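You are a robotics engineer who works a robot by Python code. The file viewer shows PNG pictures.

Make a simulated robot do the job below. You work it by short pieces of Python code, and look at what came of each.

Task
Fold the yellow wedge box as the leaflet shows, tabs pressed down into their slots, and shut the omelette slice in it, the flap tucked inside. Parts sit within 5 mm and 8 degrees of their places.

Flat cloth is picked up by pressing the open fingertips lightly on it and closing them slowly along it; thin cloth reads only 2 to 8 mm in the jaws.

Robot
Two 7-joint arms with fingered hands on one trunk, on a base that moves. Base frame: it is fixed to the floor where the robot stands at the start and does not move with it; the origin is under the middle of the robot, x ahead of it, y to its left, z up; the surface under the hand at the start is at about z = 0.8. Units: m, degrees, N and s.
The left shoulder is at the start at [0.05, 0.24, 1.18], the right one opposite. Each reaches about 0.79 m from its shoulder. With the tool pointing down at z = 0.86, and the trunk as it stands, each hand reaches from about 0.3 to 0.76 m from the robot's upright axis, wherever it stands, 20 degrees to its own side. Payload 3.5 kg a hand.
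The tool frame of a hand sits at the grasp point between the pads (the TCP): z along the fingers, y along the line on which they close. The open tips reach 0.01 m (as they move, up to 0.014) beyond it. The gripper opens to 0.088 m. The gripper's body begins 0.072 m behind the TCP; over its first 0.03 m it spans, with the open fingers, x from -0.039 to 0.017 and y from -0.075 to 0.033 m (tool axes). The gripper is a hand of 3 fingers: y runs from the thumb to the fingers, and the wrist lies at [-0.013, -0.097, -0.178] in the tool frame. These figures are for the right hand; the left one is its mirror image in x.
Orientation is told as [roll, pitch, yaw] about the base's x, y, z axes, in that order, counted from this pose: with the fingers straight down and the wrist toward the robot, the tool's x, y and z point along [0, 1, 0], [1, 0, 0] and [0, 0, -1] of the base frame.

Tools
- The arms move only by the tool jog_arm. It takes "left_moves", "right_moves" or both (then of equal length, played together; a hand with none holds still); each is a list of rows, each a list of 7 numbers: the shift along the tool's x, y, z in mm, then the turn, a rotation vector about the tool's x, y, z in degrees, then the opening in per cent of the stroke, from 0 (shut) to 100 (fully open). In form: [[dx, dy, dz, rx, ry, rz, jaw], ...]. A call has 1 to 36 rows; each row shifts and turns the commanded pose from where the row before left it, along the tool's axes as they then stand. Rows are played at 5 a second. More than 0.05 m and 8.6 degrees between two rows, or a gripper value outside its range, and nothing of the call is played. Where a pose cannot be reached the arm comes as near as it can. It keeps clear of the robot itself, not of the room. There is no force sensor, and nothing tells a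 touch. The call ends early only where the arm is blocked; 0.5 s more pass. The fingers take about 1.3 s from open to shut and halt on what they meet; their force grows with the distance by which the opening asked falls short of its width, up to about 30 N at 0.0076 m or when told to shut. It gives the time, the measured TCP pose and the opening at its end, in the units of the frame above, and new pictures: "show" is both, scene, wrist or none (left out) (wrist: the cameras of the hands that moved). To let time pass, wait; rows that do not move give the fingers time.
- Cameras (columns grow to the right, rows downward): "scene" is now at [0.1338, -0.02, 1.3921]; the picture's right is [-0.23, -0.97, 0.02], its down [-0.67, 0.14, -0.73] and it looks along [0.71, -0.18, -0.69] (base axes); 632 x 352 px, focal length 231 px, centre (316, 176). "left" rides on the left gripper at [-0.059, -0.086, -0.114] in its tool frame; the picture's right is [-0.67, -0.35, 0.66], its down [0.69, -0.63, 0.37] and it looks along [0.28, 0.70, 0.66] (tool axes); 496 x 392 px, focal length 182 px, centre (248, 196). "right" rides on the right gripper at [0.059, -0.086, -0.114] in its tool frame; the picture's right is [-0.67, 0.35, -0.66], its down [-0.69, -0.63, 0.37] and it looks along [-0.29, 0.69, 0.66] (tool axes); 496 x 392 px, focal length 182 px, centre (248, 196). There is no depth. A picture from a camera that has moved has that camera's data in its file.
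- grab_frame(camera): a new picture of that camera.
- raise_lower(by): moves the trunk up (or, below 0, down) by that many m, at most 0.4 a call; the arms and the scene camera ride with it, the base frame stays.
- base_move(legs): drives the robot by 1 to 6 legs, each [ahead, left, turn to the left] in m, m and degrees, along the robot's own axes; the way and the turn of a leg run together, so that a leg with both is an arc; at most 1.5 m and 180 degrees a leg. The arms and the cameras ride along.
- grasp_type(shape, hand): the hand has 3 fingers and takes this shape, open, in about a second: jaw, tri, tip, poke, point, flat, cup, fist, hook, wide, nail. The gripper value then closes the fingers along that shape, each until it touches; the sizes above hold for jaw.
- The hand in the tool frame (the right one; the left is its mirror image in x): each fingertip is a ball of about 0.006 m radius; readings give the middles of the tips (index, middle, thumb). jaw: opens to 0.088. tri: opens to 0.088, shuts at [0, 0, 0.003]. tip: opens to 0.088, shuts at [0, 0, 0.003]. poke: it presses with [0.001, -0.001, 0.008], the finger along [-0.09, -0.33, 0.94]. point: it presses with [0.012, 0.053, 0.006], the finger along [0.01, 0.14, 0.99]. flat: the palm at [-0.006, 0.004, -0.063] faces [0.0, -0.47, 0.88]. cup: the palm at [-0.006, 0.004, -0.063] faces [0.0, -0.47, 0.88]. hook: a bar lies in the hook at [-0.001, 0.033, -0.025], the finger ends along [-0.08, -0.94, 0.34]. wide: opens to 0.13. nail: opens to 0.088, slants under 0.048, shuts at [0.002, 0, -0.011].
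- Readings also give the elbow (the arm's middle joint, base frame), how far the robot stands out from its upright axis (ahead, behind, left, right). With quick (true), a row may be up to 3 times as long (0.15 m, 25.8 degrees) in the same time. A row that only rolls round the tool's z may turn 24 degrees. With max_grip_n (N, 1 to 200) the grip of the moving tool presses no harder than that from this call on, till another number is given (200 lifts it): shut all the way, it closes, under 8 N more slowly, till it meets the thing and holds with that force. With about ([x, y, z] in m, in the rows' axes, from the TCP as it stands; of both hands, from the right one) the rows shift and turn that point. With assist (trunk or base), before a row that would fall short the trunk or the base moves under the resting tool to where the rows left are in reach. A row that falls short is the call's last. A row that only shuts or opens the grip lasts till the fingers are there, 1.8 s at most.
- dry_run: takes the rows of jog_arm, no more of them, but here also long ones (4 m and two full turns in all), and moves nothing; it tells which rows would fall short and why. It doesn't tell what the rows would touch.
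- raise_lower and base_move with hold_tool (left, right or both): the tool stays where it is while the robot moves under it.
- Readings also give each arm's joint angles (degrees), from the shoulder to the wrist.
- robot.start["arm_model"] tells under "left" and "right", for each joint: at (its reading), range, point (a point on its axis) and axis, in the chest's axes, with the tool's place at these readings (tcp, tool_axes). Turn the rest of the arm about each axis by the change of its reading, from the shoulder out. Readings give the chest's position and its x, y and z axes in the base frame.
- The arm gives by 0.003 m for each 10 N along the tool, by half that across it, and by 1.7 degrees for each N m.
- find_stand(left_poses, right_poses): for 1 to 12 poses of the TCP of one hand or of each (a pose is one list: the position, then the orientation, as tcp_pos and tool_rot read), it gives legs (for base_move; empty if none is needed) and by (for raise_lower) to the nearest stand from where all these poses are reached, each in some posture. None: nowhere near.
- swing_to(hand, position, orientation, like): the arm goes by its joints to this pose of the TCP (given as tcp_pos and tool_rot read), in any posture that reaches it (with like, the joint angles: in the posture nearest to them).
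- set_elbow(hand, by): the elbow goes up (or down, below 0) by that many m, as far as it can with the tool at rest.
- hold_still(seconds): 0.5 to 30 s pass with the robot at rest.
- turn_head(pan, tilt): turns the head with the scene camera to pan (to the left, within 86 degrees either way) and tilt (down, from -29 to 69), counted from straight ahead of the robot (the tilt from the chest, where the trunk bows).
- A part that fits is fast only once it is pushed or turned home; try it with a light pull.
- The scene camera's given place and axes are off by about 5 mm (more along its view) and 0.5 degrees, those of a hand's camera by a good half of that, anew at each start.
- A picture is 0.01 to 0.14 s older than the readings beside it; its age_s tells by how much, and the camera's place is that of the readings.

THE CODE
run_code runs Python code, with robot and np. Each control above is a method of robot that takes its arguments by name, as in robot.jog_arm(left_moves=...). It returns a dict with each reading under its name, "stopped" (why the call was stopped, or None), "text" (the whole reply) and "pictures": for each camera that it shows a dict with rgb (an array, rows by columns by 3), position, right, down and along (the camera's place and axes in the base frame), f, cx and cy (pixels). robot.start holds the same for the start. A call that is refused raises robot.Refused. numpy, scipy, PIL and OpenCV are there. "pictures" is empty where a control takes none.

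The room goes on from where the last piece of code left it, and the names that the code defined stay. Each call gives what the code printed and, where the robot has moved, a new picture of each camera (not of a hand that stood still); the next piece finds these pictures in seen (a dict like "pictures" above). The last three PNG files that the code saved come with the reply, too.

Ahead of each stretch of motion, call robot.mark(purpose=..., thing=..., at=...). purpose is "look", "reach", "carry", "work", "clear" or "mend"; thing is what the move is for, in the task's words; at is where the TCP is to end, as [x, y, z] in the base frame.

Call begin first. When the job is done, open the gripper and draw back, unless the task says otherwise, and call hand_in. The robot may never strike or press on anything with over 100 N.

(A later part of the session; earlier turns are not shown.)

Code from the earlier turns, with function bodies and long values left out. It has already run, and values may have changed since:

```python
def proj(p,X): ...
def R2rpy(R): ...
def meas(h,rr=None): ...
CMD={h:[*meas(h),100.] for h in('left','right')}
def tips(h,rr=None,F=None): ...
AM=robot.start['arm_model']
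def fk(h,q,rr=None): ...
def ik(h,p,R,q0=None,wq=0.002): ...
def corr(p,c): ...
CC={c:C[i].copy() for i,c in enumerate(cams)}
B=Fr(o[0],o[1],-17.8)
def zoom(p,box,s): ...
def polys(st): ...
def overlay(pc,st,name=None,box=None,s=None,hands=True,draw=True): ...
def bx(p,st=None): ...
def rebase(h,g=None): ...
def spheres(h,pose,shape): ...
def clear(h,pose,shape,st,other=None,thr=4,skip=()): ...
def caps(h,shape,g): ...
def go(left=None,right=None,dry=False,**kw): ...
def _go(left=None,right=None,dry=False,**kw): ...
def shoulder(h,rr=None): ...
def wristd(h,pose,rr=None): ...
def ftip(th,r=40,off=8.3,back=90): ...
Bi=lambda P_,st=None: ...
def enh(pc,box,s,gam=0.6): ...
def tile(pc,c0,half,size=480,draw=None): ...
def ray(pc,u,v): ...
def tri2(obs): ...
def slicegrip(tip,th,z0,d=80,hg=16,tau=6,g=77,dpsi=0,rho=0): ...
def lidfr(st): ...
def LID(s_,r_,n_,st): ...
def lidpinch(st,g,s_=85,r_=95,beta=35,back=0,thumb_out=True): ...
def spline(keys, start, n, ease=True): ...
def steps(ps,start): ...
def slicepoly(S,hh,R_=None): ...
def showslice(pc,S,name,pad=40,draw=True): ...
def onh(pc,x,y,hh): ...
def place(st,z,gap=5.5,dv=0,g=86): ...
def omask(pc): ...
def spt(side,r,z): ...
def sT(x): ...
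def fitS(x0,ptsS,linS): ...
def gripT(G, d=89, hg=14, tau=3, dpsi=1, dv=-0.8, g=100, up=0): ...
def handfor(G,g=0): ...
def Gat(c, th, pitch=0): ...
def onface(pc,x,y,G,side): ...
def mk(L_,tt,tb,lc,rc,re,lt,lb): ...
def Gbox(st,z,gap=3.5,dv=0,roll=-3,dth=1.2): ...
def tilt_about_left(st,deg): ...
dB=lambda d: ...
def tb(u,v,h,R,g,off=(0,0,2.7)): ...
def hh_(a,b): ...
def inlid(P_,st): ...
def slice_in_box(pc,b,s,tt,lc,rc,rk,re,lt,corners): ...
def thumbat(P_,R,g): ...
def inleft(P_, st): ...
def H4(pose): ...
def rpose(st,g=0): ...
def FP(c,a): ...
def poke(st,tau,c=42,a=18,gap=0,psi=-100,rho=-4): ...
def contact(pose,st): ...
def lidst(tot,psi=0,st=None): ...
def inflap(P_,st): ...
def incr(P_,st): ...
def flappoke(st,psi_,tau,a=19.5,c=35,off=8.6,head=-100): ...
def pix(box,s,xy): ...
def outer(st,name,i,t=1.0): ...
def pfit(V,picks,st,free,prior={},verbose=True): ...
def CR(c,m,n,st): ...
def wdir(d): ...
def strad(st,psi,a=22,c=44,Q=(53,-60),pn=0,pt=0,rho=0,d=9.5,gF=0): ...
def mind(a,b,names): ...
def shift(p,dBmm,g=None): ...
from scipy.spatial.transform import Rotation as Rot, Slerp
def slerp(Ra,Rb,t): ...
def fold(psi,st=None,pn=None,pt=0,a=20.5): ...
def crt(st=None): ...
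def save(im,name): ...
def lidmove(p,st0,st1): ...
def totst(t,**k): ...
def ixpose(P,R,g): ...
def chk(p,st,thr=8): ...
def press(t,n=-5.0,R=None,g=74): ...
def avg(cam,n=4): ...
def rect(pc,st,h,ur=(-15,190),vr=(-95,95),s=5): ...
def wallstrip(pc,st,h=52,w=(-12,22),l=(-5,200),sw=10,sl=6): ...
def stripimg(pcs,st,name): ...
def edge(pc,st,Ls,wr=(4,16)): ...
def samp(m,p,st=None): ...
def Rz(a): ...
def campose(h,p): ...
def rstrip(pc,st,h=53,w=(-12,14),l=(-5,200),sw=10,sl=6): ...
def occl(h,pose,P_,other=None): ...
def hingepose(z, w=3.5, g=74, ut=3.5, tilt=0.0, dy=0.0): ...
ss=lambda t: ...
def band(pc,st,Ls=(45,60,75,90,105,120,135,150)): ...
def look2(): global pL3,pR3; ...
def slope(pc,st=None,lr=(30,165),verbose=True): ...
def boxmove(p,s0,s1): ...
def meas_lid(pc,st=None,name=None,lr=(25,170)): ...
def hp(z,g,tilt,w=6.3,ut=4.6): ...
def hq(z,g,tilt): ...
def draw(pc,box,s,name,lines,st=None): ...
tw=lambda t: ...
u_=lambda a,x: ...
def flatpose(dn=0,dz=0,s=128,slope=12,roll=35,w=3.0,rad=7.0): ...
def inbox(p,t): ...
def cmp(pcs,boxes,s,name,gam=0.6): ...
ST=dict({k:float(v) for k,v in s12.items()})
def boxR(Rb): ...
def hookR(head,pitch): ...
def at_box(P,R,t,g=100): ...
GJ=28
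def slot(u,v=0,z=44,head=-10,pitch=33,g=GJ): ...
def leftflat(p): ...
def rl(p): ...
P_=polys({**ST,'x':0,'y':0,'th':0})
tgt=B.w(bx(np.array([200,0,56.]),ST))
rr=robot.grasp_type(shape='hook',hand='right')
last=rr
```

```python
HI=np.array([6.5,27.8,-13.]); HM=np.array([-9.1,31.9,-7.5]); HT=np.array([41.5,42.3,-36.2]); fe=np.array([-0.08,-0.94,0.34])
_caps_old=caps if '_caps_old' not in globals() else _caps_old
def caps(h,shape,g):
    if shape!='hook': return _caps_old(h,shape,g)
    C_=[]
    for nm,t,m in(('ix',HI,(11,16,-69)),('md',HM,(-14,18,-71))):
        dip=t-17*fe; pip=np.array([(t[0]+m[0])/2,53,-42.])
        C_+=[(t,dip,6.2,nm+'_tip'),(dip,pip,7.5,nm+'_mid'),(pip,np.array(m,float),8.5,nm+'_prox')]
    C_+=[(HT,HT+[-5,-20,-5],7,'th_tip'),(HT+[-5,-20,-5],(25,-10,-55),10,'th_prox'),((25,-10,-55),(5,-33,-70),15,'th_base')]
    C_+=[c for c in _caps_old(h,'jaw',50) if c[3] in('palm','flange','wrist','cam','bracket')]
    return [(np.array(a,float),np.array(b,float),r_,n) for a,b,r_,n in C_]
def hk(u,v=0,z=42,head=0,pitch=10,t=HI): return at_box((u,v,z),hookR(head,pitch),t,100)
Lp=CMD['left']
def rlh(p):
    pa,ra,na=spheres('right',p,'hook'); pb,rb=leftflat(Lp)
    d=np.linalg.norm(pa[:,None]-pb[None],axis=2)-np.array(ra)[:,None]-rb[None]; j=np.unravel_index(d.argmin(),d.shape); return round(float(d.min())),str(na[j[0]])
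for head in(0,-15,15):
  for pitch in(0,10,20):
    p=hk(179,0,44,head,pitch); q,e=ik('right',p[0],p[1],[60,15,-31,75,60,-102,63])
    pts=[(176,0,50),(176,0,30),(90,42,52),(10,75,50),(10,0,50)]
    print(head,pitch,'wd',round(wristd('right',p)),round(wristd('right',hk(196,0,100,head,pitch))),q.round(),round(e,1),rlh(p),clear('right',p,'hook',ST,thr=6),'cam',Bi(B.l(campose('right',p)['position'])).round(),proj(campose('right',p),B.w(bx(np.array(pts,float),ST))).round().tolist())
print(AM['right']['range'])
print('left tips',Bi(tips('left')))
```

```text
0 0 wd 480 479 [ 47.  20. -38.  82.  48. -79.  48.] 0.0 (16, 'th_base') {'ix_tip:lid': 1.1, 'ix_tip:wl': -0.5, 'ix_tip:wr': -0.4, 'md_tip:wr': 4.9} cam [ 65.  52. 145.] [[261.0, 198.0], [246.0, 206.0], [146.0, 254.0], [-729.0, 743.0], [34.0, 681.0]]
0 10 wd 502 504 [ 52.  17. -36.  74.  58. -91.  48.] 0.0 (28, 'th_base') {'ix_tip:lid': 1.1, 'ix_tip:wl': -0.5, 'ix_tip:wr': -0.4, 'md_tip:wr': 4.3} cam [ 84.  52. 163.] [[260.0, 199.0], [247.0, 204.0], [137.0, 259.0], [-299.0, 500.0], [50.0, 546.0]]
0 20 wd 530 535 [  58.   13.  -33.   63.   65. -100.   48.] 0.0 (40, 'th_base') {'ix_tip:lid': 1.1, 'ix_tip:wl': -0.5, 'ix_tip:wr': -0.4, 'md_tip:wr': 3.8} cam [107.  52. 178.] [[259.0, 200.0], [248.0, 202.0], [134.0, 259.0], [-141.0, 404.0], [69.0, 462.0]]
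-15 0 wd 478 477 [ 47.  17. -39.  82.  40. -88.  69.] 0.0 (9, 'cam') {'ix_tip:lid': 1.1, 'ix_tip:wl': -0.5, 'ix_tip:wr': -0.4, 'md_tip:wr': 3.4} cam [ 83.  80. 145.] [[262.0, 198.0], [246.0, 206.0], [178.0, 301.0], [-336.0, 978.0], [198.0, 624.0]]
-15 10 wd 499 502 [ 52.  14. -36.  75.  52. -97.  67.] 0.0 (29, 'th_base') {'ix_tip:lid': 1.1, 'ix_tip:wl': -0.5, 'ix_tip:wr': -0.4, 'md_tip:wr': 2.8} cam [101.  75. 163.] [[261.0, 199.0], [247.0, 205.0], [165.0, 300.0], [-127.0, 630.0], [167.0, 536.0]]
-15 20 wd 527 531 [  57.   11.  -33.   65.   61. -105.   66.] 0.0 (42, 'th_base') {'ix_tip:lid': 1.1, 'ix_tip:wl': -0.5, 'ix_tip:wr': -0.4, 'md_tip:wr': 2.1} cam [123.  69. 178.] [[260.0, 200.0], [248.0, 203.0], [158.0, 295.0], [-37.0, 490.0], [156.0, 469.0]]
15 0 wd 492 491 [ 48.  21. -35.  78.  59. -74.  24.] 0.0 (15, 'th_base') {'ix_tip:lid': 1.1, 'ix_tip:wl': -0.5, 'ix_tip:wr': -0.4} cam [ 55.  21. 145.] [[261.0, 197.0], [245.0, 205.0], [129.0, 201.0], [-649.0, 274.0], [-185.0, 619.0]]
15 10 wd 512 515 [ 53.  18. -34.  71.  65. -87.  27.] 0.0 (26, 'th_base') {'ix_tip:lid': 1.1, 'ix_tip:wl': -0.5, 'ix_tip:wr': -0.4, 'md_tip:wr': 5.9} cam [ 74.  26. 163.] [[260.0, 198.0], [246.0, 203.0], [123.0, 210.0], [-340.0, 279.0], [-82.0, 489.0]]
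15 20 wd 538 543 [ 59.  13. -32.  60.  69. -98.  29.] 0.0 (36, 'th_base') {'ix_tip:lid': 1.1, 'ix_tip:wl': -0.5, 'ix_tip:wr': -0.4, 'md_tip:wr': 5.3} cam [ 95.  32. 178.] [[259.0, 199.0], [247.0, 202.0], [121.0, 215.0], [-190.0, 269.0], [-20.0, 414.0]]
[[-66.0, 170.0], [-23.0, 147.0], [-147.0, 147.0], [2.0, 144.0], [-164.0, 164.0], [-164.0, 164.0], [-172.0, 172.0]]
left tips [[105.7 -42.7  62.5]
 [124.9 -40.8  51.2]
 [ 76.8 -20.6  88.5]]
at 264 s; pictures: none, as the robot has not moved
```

```python
HD,PT=-5,15
def hk(u,v=0,z=42,head=HD,pitch=PT,t=HI): return at_box((u,v,z),hookR(head,pitch),t,100)
hov=hk(200,-40,125)
q0=np.array(last['right_joint angles'],float)
q1,e=ik('right',hov[0],hov[1],[55,20,-35,70,60,-97,54]); print(q1.round(),e)
for t in np.linspace(0,1,13):
    q=q0+(q1-q0)*t; p,R,_=fk('right',q); P=[p,R,100]
    X,r_,n_=spheres('right',P,'hook'); Xb=Bi(X)
    print(round(t,2),Bi(B.l(p)).round(),'minz',round((X[:,2]-r_).min()),'maxBx',round((X[:,0]+r_).max()),rlh(P))
import inspect
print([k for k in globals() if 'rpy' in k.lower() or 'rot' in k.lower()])
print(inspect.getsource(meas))
```

```text
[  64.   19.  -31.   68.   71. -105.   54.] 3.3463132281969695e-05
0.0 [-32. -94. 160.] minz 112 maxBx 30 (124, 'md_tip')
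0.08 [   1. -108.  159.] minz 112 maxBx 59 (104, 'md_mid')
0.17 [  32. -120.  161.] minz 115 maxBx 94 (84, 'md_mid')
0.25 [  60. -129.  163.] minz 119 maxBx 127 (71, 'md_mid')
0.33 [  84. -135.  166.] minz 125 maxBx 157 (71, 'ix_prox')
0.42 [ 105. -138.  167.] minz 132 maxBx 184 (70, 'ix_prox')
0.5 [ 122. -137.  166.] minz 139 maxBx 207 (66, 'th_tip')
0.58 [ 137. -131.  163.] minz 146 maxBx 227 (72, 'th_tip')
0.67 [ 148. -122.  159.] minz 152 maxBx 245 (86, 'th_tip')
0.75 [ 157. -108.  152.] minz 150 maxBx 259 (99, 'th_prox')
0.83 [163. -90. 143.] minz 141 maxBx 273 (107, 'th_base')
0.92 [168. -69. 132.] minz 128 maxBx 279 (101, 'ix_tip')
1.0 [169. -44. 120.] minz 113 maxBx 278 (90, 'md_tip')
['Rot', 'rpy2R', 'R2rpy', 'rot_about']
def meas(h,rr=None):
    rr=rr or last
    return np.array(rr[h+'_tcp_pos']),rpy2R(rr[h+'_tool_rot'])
at 264 s; pictures: none, as the robot has not moved
```

```python
rr=robot.swing_to(hand='right',position=[float(x) for x in hov[0]],orientation=[float(x) for x in R2rpy(hov[1])],like=[float(x) for x in q1]); last=rr
print(rr['stopped'],rr['time'],rr['right_joint angles'],rr['left_joint angles'],rr['chest position'] if 'chest position' in rr else '')
rebase('right',100)
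print(Bi(tips('right')),Bi(tips('left')))
print((meas('right')[0]-hov[0])*1000,np.degrees(Rot.from_matrix(meas('right')[1].T@hov[1]).magnitude()))
V={c:corr(avg(c,3),CC[c]) for c in('scene','left','right')}
overlay(V['right'],ST,'/tmp/oR.png'); overlay(V['left'],ST,'/tmp/oL.png'); overlay(V['scene'],ST,'/tmp/oS.png')
```

```text
None 268.2 [63.5, 19.6, -31.2, 68.9, 71.5, -106.2, 55.2] [33.4, 18.3, -46.5, 90.6, 43.0, -36.1, 55.2] [0.1329, -0.198, 1.1821]
[[201.1 -39.6 126.2]
 [200.9 -57.  120.7]
 [221.1  -7.4 142.3]] [[106.6 -42.1  63.5]
 [126.2 -41.6  52.4]
 [ 77.3 -20.3  88.9]]
[ 0.5 -0.6  0.2] 0.3730184084105611
/tmp/oR.png (0, 175, 212, 392) 4
/tmp/oL.png (121, 147, 362, 392) 3
/tmp/oS.png (300, 136, 407, 254) 8
at 268 s; pictures: scene, right, oR.png, oL.png, oS.png
```

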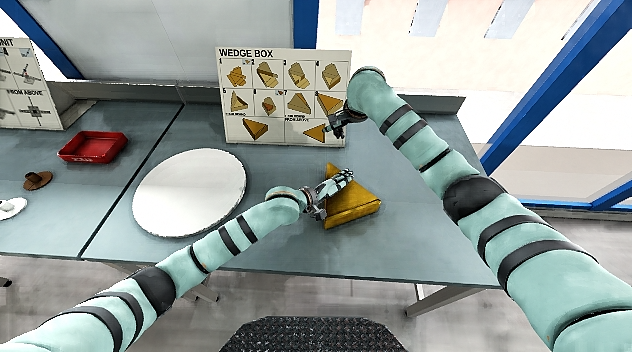

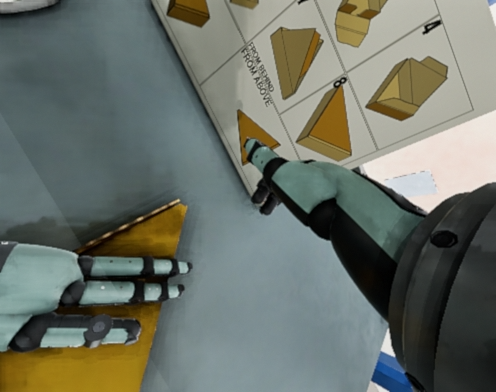

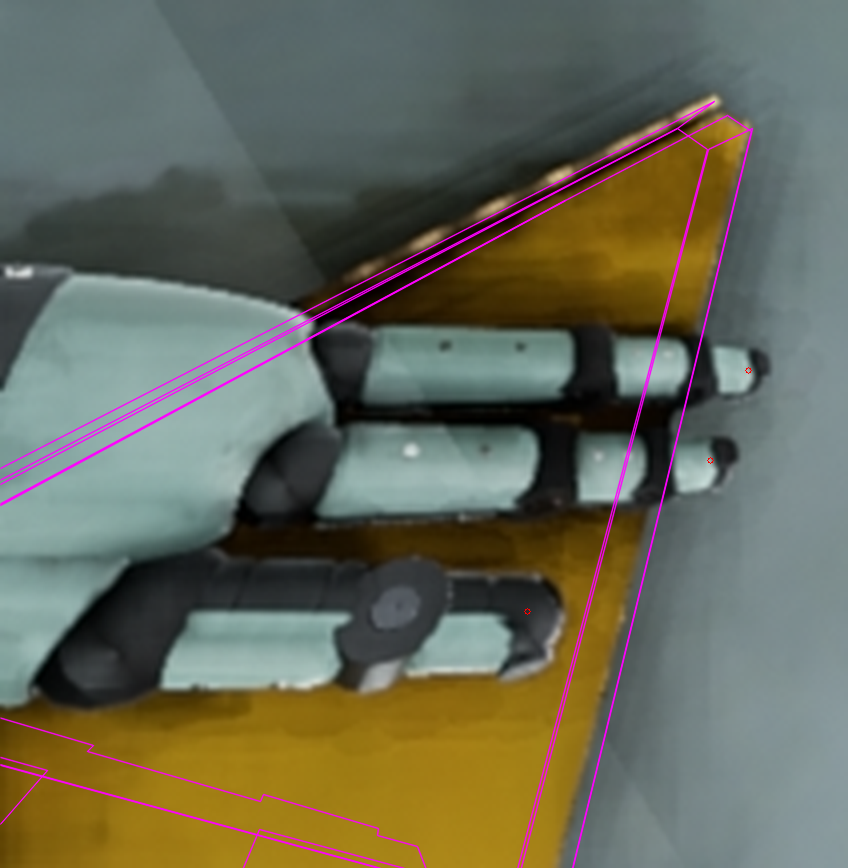

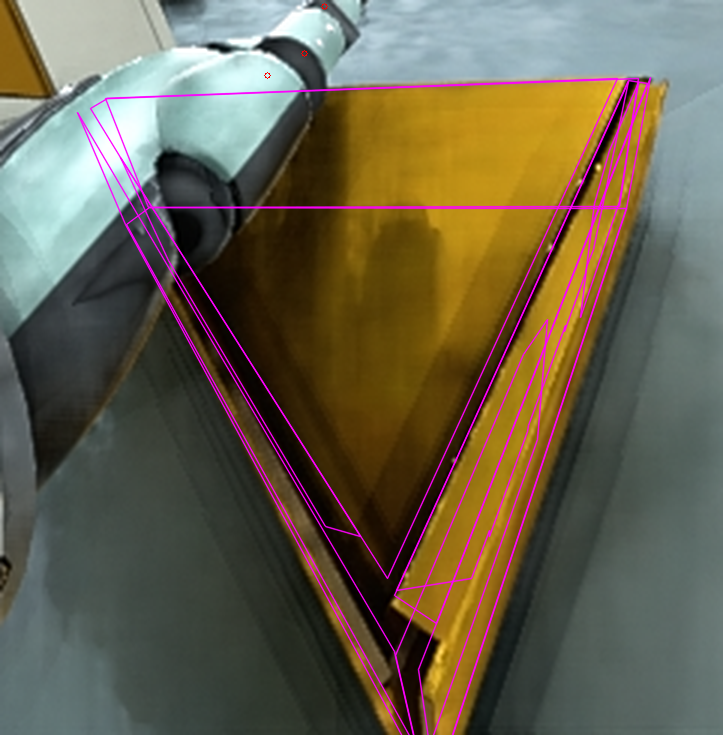

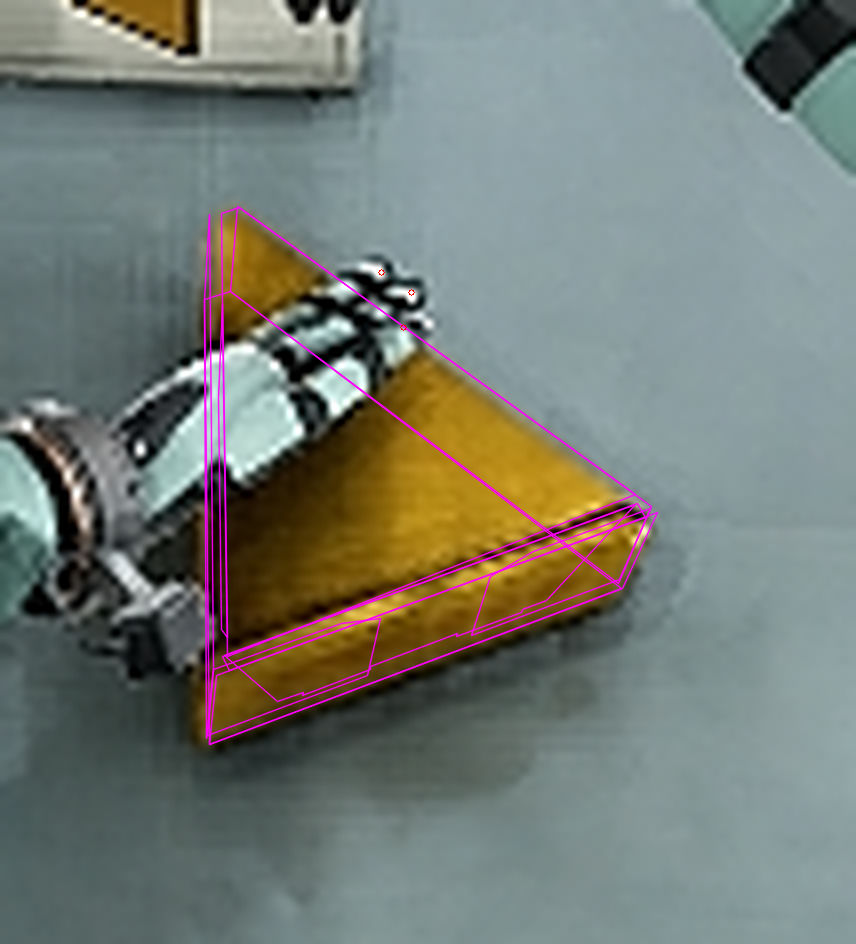

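```python
robot.mark(purpose='mend',thing='lid of the yellow wedge box',at=[float(x) for x in hk(178,0,42)[0]])
path=[hk(200,-30,108),hk(199,-16,85),hk(197,-6,62),hk(193,-1,47),hk(189,0,42)]
for p in path: print(rlh(p),clear('right',p,'hook',ST,thr=5))
rr=go(right=path)
print(rr['stopped'],Bi(tips('right')),Bi(tips('left')))
V={c:corr(avg(c,4),CC[c]) for c in('scene','left','right')}
overlay(V['right'],ST,'/tmp/oR.png',box=(180,140,330,270),s=7); overlay(V['right'],ST,'/tmp/oL.png',box=(180,140,330,270),s=7,draw=False,hands=False); overlay(V['scene'],ST,'/tmp/oS.png',box=(300,125,380,200),s=11)
```

```text
(78, 'md_tip') {}
(68, 'md_tip') {}
(60, 'th_base') {}
(46, 'th_base') {}
(40, 'th_base') {}
t 269.7 stopped None
left tcp [ 78.6 -17.7  27.3] err [-1.4  3.2  2.3] rot err [-1.  -0.8  0.3] open 0.0 q [33.5, 18.3, -46.6, 90.5, 43.2, -36.1, 55.1]
   tips [[149.9, -35.4, 63.6], [165.8, -26.9, 51.6], [113.0, -25.9, 88.8]] tool [[-0.0102, 0.0794, -0.0178], [0.0091, 0.0891, -0.016], [-0.0339, 0.0475, -0.0403]]
right tcp [181.9  20.4  37.5] err [-0.   0.3  0.6] rot err [ 0.1 -0.2  0.4] open 0.0402 q [56.8, 15.0, -36.8, 67.5, 61.0, -94.5, 53.4]
   tips [[208.9, 37.0, 44.2], [215.5, 21.0, 38.6], [214.7, 74.4, 60.5]] tool [[0.0077, 0.028, -0.0143], [-0.0096, 0.0308, -0.0093], [0.0416, 0.0401, -0.0344]]
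None [[189.7   1.6  43.9]
 [189.7 -15.7  38.3]
 [209.2  34.1  60.2]] [[107.8 -43.3  63.3]
 [125.7 -41.3  51.3]
 [ 77.1 -20.6  88.5]]
/tmp/oR.png (180, 140, 330, 270) 7
/tmp/oL.png (180, 140, 330, 270) 7
/tmp/oS.png (300, 125, 380, 200) 11
at 270 s; pictures: scene, right, oR.png, oL.png, oS.png
```

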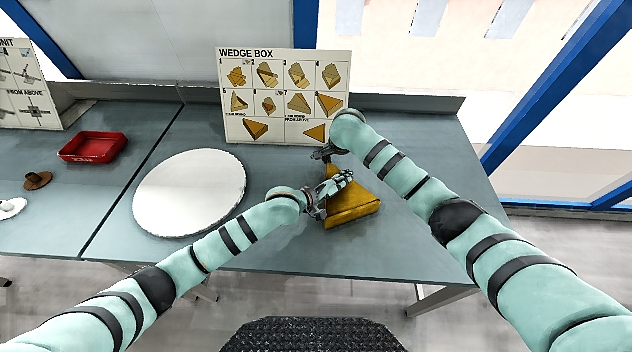

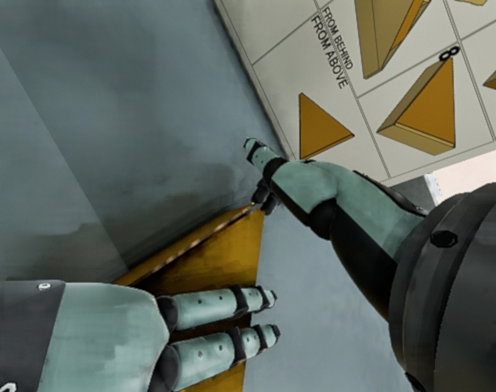

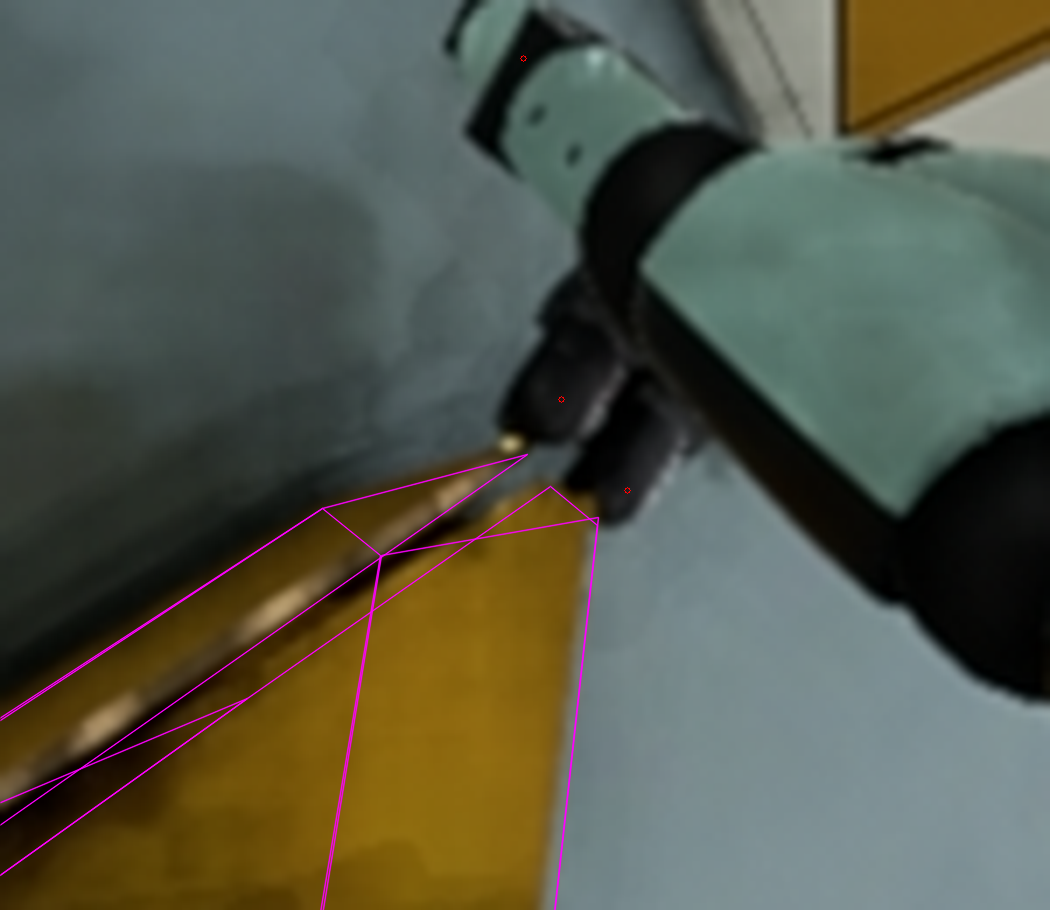

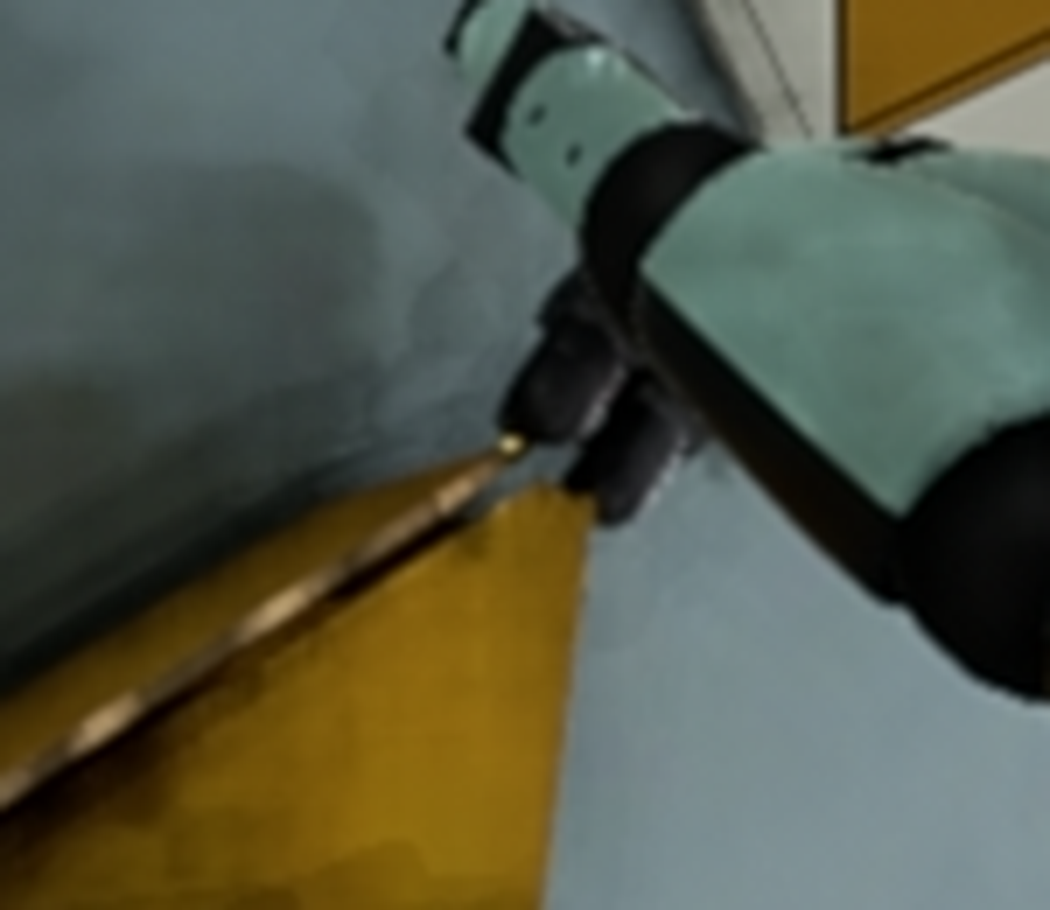

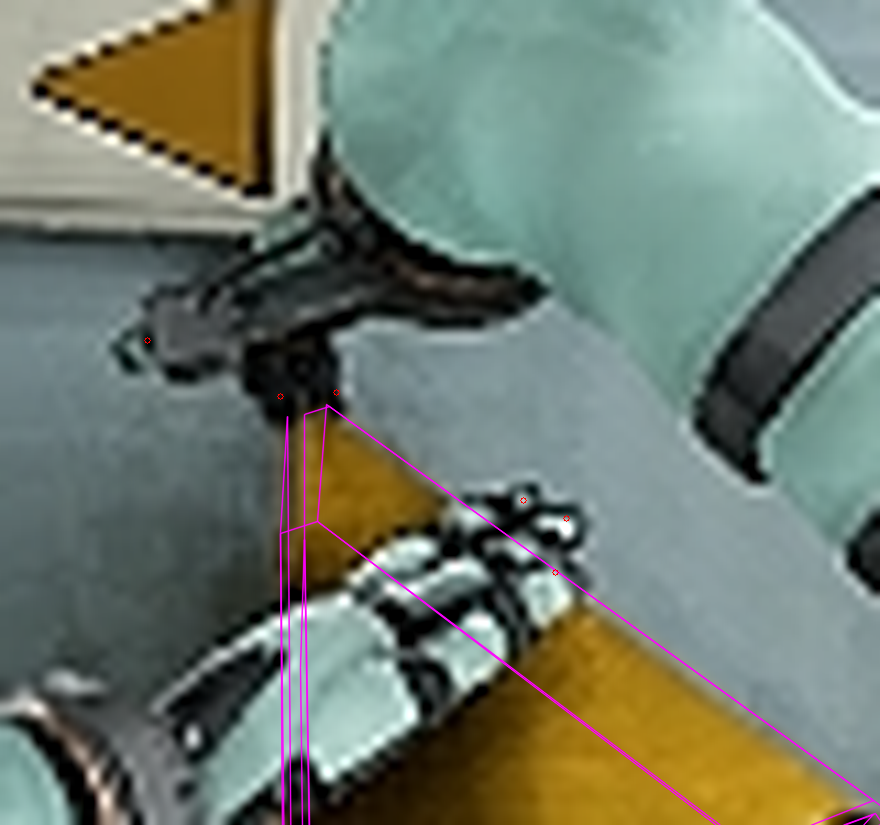

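```python
R0={c:corr(avg(c,8),CC[c]) for c in('scene','left','right')}
print(Bi(B.l(R0['left']['position'])),Bi(B.l(R0['right']['position'])))
cmp([R0['left']],[(170,160,360,392)],4,'/tmp/a.png',gam=0.55)
cmp([R0['right']],[(110,190,280,300)],6,'/tmp/b.png',gam=0.6)
stripimg([R0['left'],R0['right']],ST,'/tmp/c.png')
```

```text
[-15.1  96.7 131.1] [110.5  60.5 167. ]
at 270 s; pictures: a.png, b.png, c.png
```

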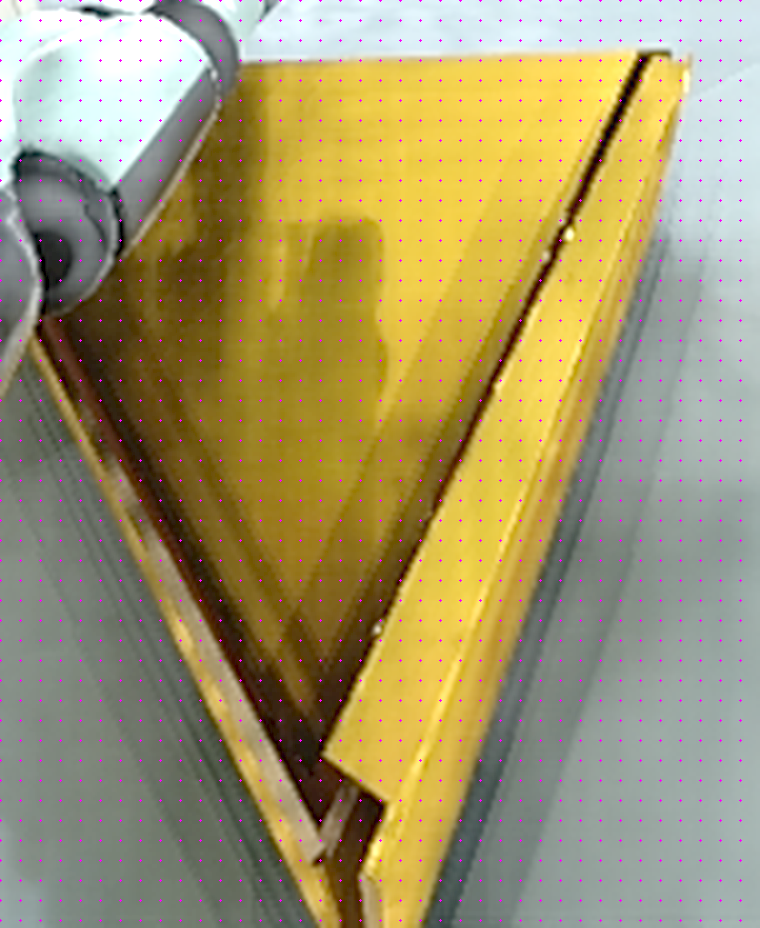

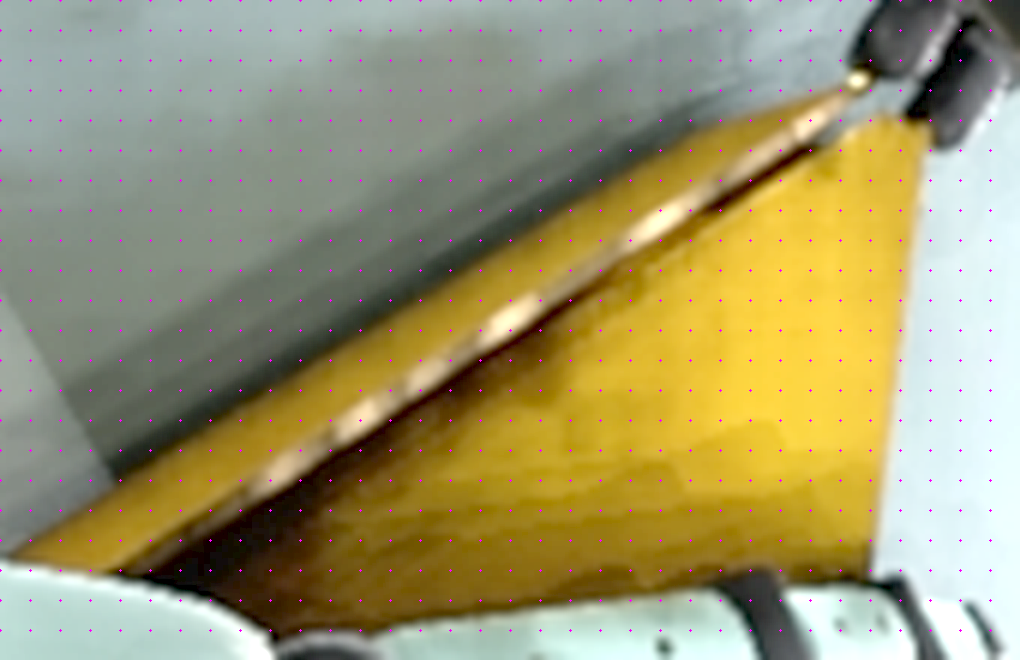

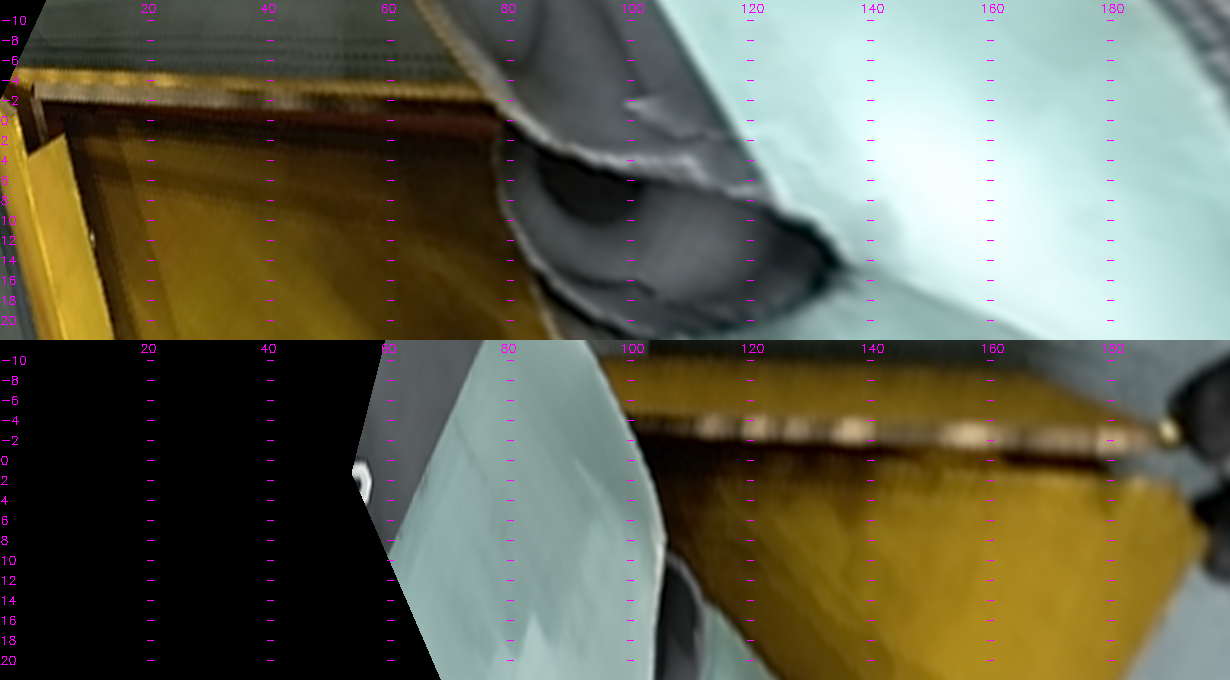

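```python
U,Vv=177.0,0.8
rr=go(right=[hk(184,Vv,41.5),hk(179,Vv,41.5),hk(U,Vv,42.5),hk(U,Vv,45),hk(U,Vv,47.5),hk(U,Vv,49.5)])
print(rr['stopped'],Bi(tips('right')),Bi(tips('left')))
def view(ref=R0,n=4):
    V={c:corr(avg(c,n),CC[c]) for c in('left','right')}
    cmp([ref['left'],V['left']],[(170,160,360,392)],3,'/tmp/a.png',gam=0.55)
    cmp([ref['right'],V['right']],[(140,175,290,290)],4,'/tmp/b.png',gam=0.6)
    return V
R1=view()
```

```text
t 271.4 stopped None
left tcp [ 78.4 -17.7  27.1] err [-1.6  3.2  2.1] rot err [-1.  -0.8  0.3] open 0.0 q [33.4, 18.3, -46.5, 90.6, 43.0, -36.1, 55.2]
   tips [[148.8, -35.7, 62.2], [165.6, -27.0, 51.4], [112.8, -26.0, 88.6]] tool [[-0.0099, 0.0783, -0.0167], [0.0091, 0.0891, -0.016], [-0.0339, 0.0475, -0.0403]]
right tcp [172.   16.1  43.9] err [ 1.4 -0.3 -0.5] rot err [ 0.2 -0.1  0. ] open 0.0402 q [55.0, 16.3, -36.3, 72.7, 62.2, -98.3, 56.6]
   tips [[199.1, 32.5, 50.6], [205.5, 16.4, 45.0], [205.2, 69.8, 67.1]] tool [[0.0077, 0.028, -0.0143], [-0.0096, 0.0308, -0.0093], [0.0416, 0.0401, -0.0344]]
None [[178.8   1.2  50.3]
 [178.8 -16.2  44.7]
 [198.5  33.4  66.8]] [[106.6 -43.1  61.9]
 [125.5 -41.3  51.1]
 [ 76.9 -20.6  88.3]]
at 271 s; pictures: scene, right, a.png, b.png
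```

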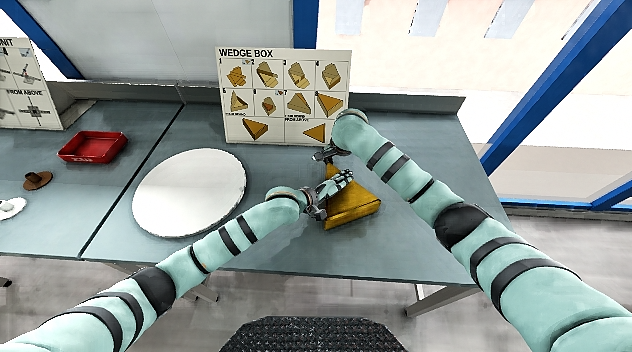

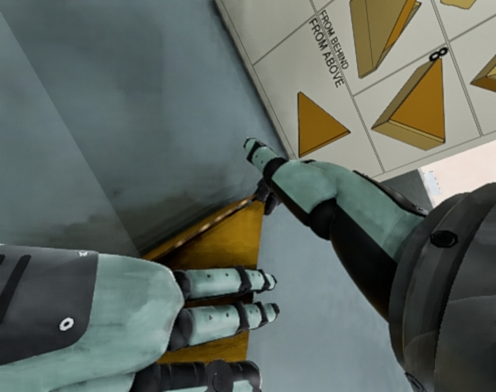

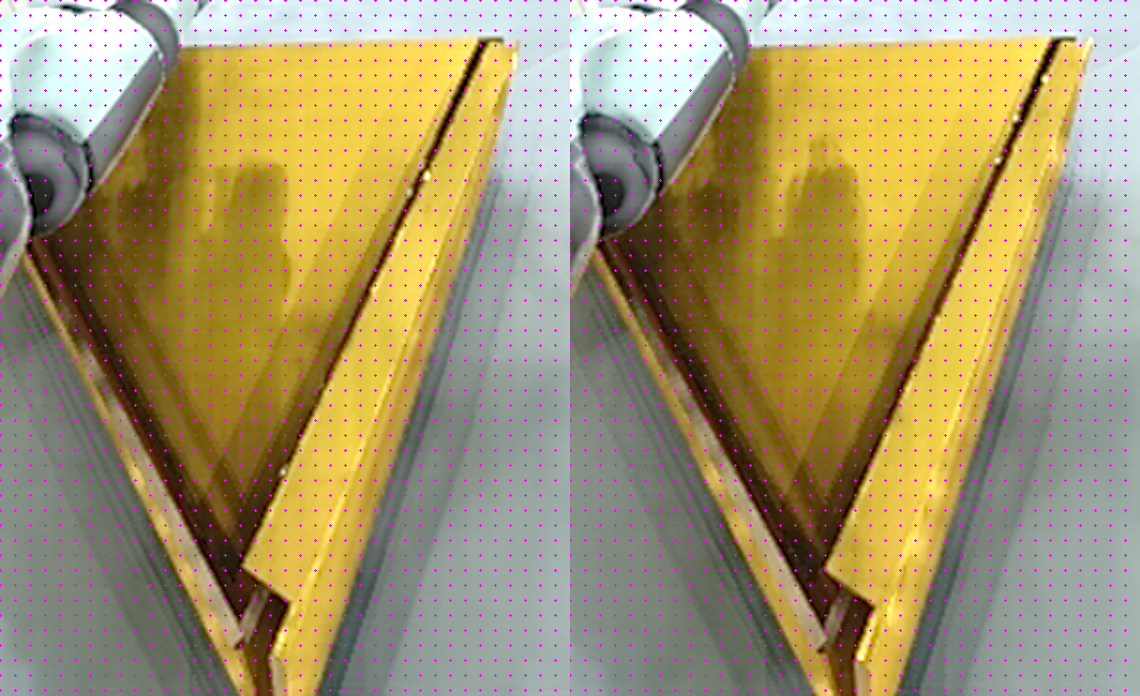

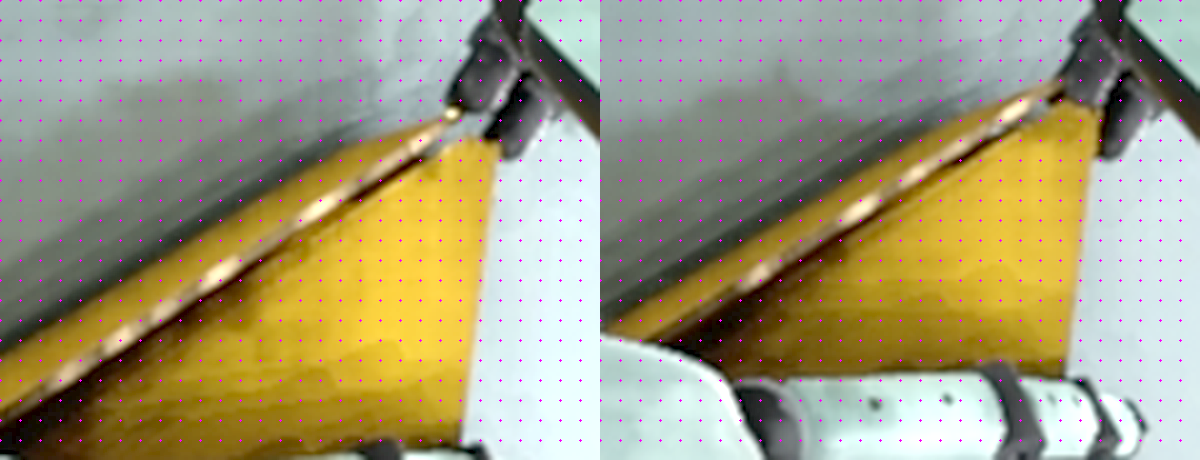

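```python
R1={c:corr(avg(c,12),CC[c]) for c in('scene','left','right')}
def zz(pcs,box,s,name,gam=0.5,pct=98):
    out=[]
    for pc in pcs:
        z=np.asarray(zoom(pc,box,s)).astype(float); out.append((255*np.clip(z/np.percentile(z,pct),0,1)**gam).astype('uint8'))
    save(np.hstack(out),name)
zz([R0['right'],R1['right']],(235,178,285,228),12,'/tmp/a.png')
zz([R0['scene'],R1['scene']],(310,145,350,185),14,'/tmp/b.png')
zz([R0['right']],(290,85,365,165),11,'/tmp/c.png',gam=1)
```

```text
at 271 s; pictures: a.png, b.png, c.png
```

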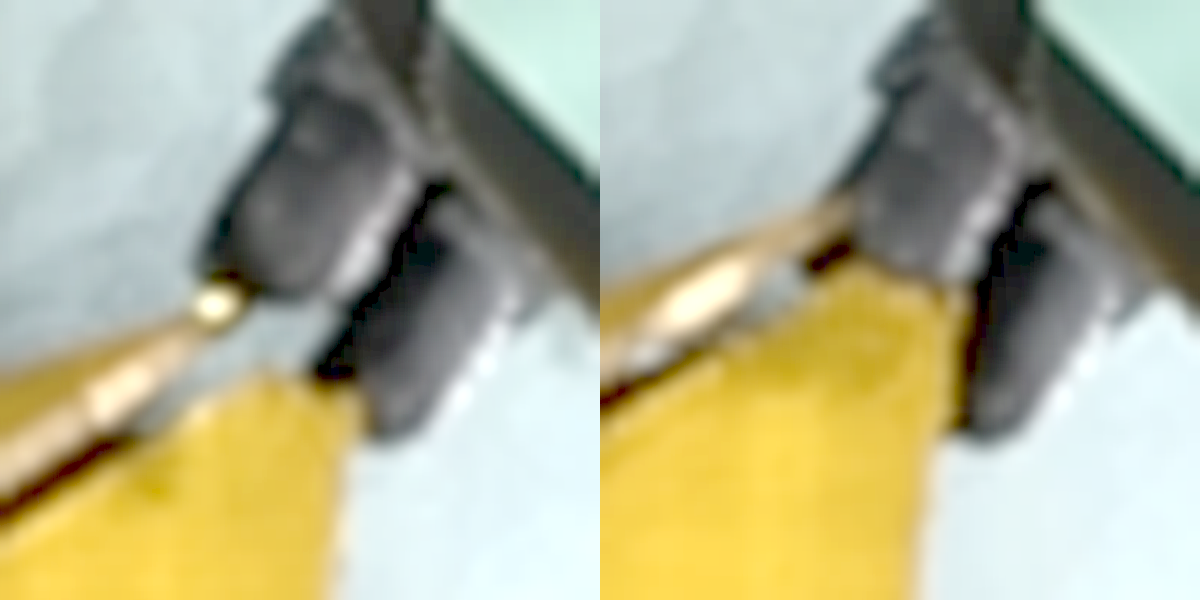

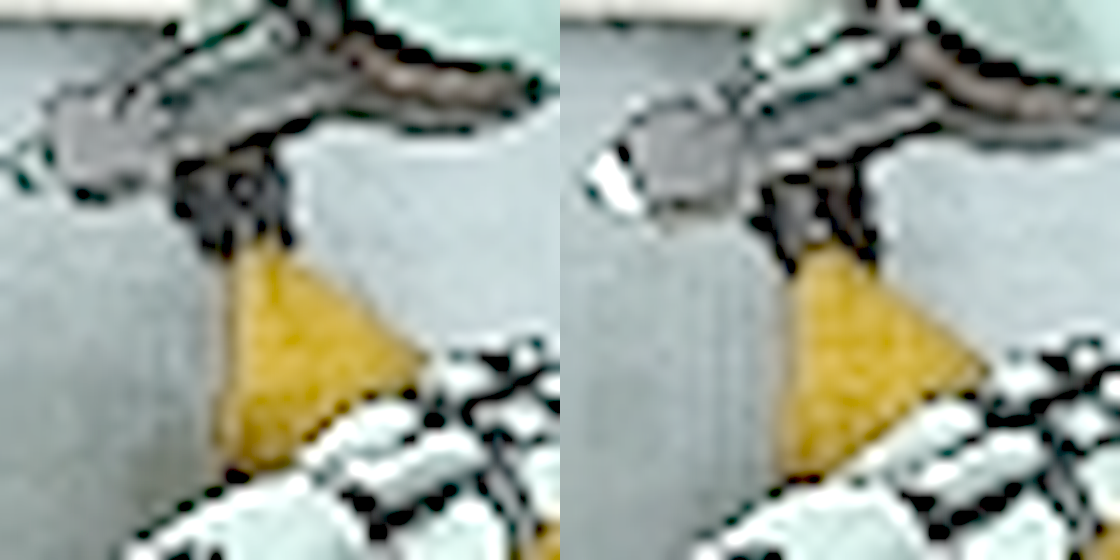

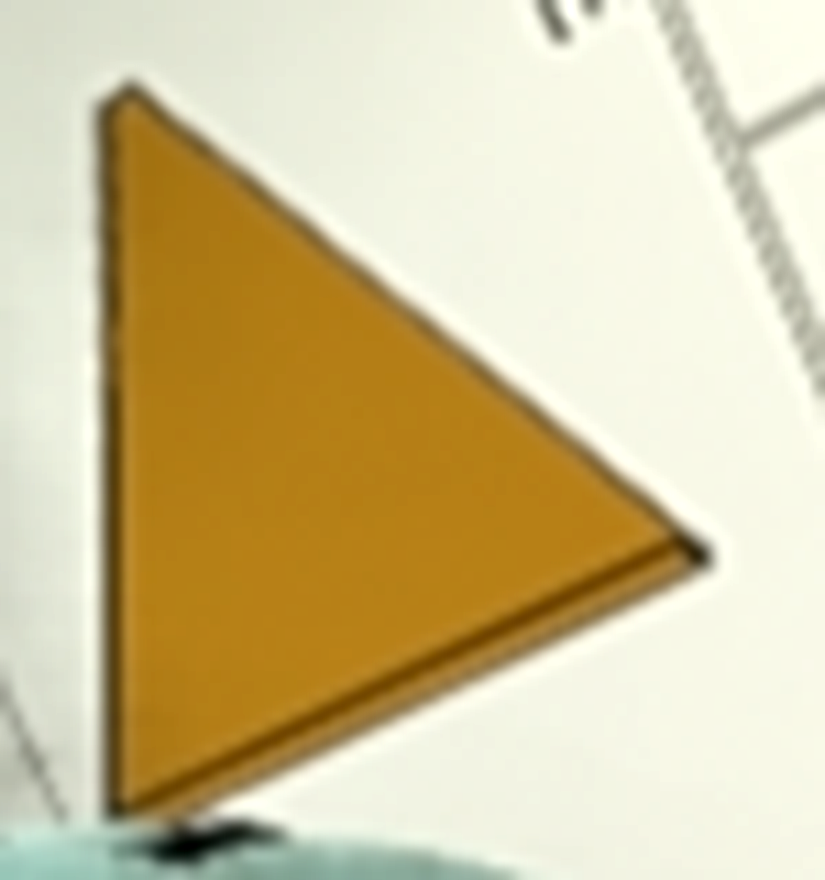

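```python
rr=go(right=[hk(U,Vv,51.5),hk(U,Vv,53.5)])
print(rr['stopped'],Bi(tips('right')),Bi(tips('left')))
R2=view(R1,6)
zz([R1['right'],R2['right']],(235,178,285,228),12,'/tmp/c.png')
```

```text
t 272.3 stopped None
left tcp [ 78.4 -17.5  27.1] err [-1.6  3.3  2.1] rot err [-1.  -0.8  0.3] open 0.0 q [33.4, 18.3, -46.6, 90.6, 43.1, -36.1, 55.1]
   tips [[148.7, -35.6, 62.2], [165.6, -26.8, 51.4], [112.8, -25.8, 88.6]] tool [[-0.0099, 0.0783, -0.0167], [0.0091, 0.0891, -0.016], [-0.0339, 0.0475, -0.0403]]
right tcp [171.4  15.7  48.8] err [ 0.9 -0.6  0.4] rot err [ 0.2 -0.3  0.1] open 0.0396 q [55.2, 16.5, -36.1, 73.3, 62.7, -99.1, 56.9]
   tips [[196.6, 31.0, 55.5], [205.0, 16.1, 50.0], [204.5, 69.5, 72.0]] tool [[0.0071, 0.0259, -0.0137], [-0.0096, 0.0308, -0.0093], [0.0416, 0.0401, -0.0344]]
None [[176.    0.7  55.2]
 [178.2 -16.3  49.7]
 [197.8  33.4  71.7]] [[106.6 -42.9  61.9]
 [125.5 -41.1  51.1]
 [ 77.  -20.4  88.3]]
at 272 s; pictures: scene, right, a.png, b.png, c.png
```

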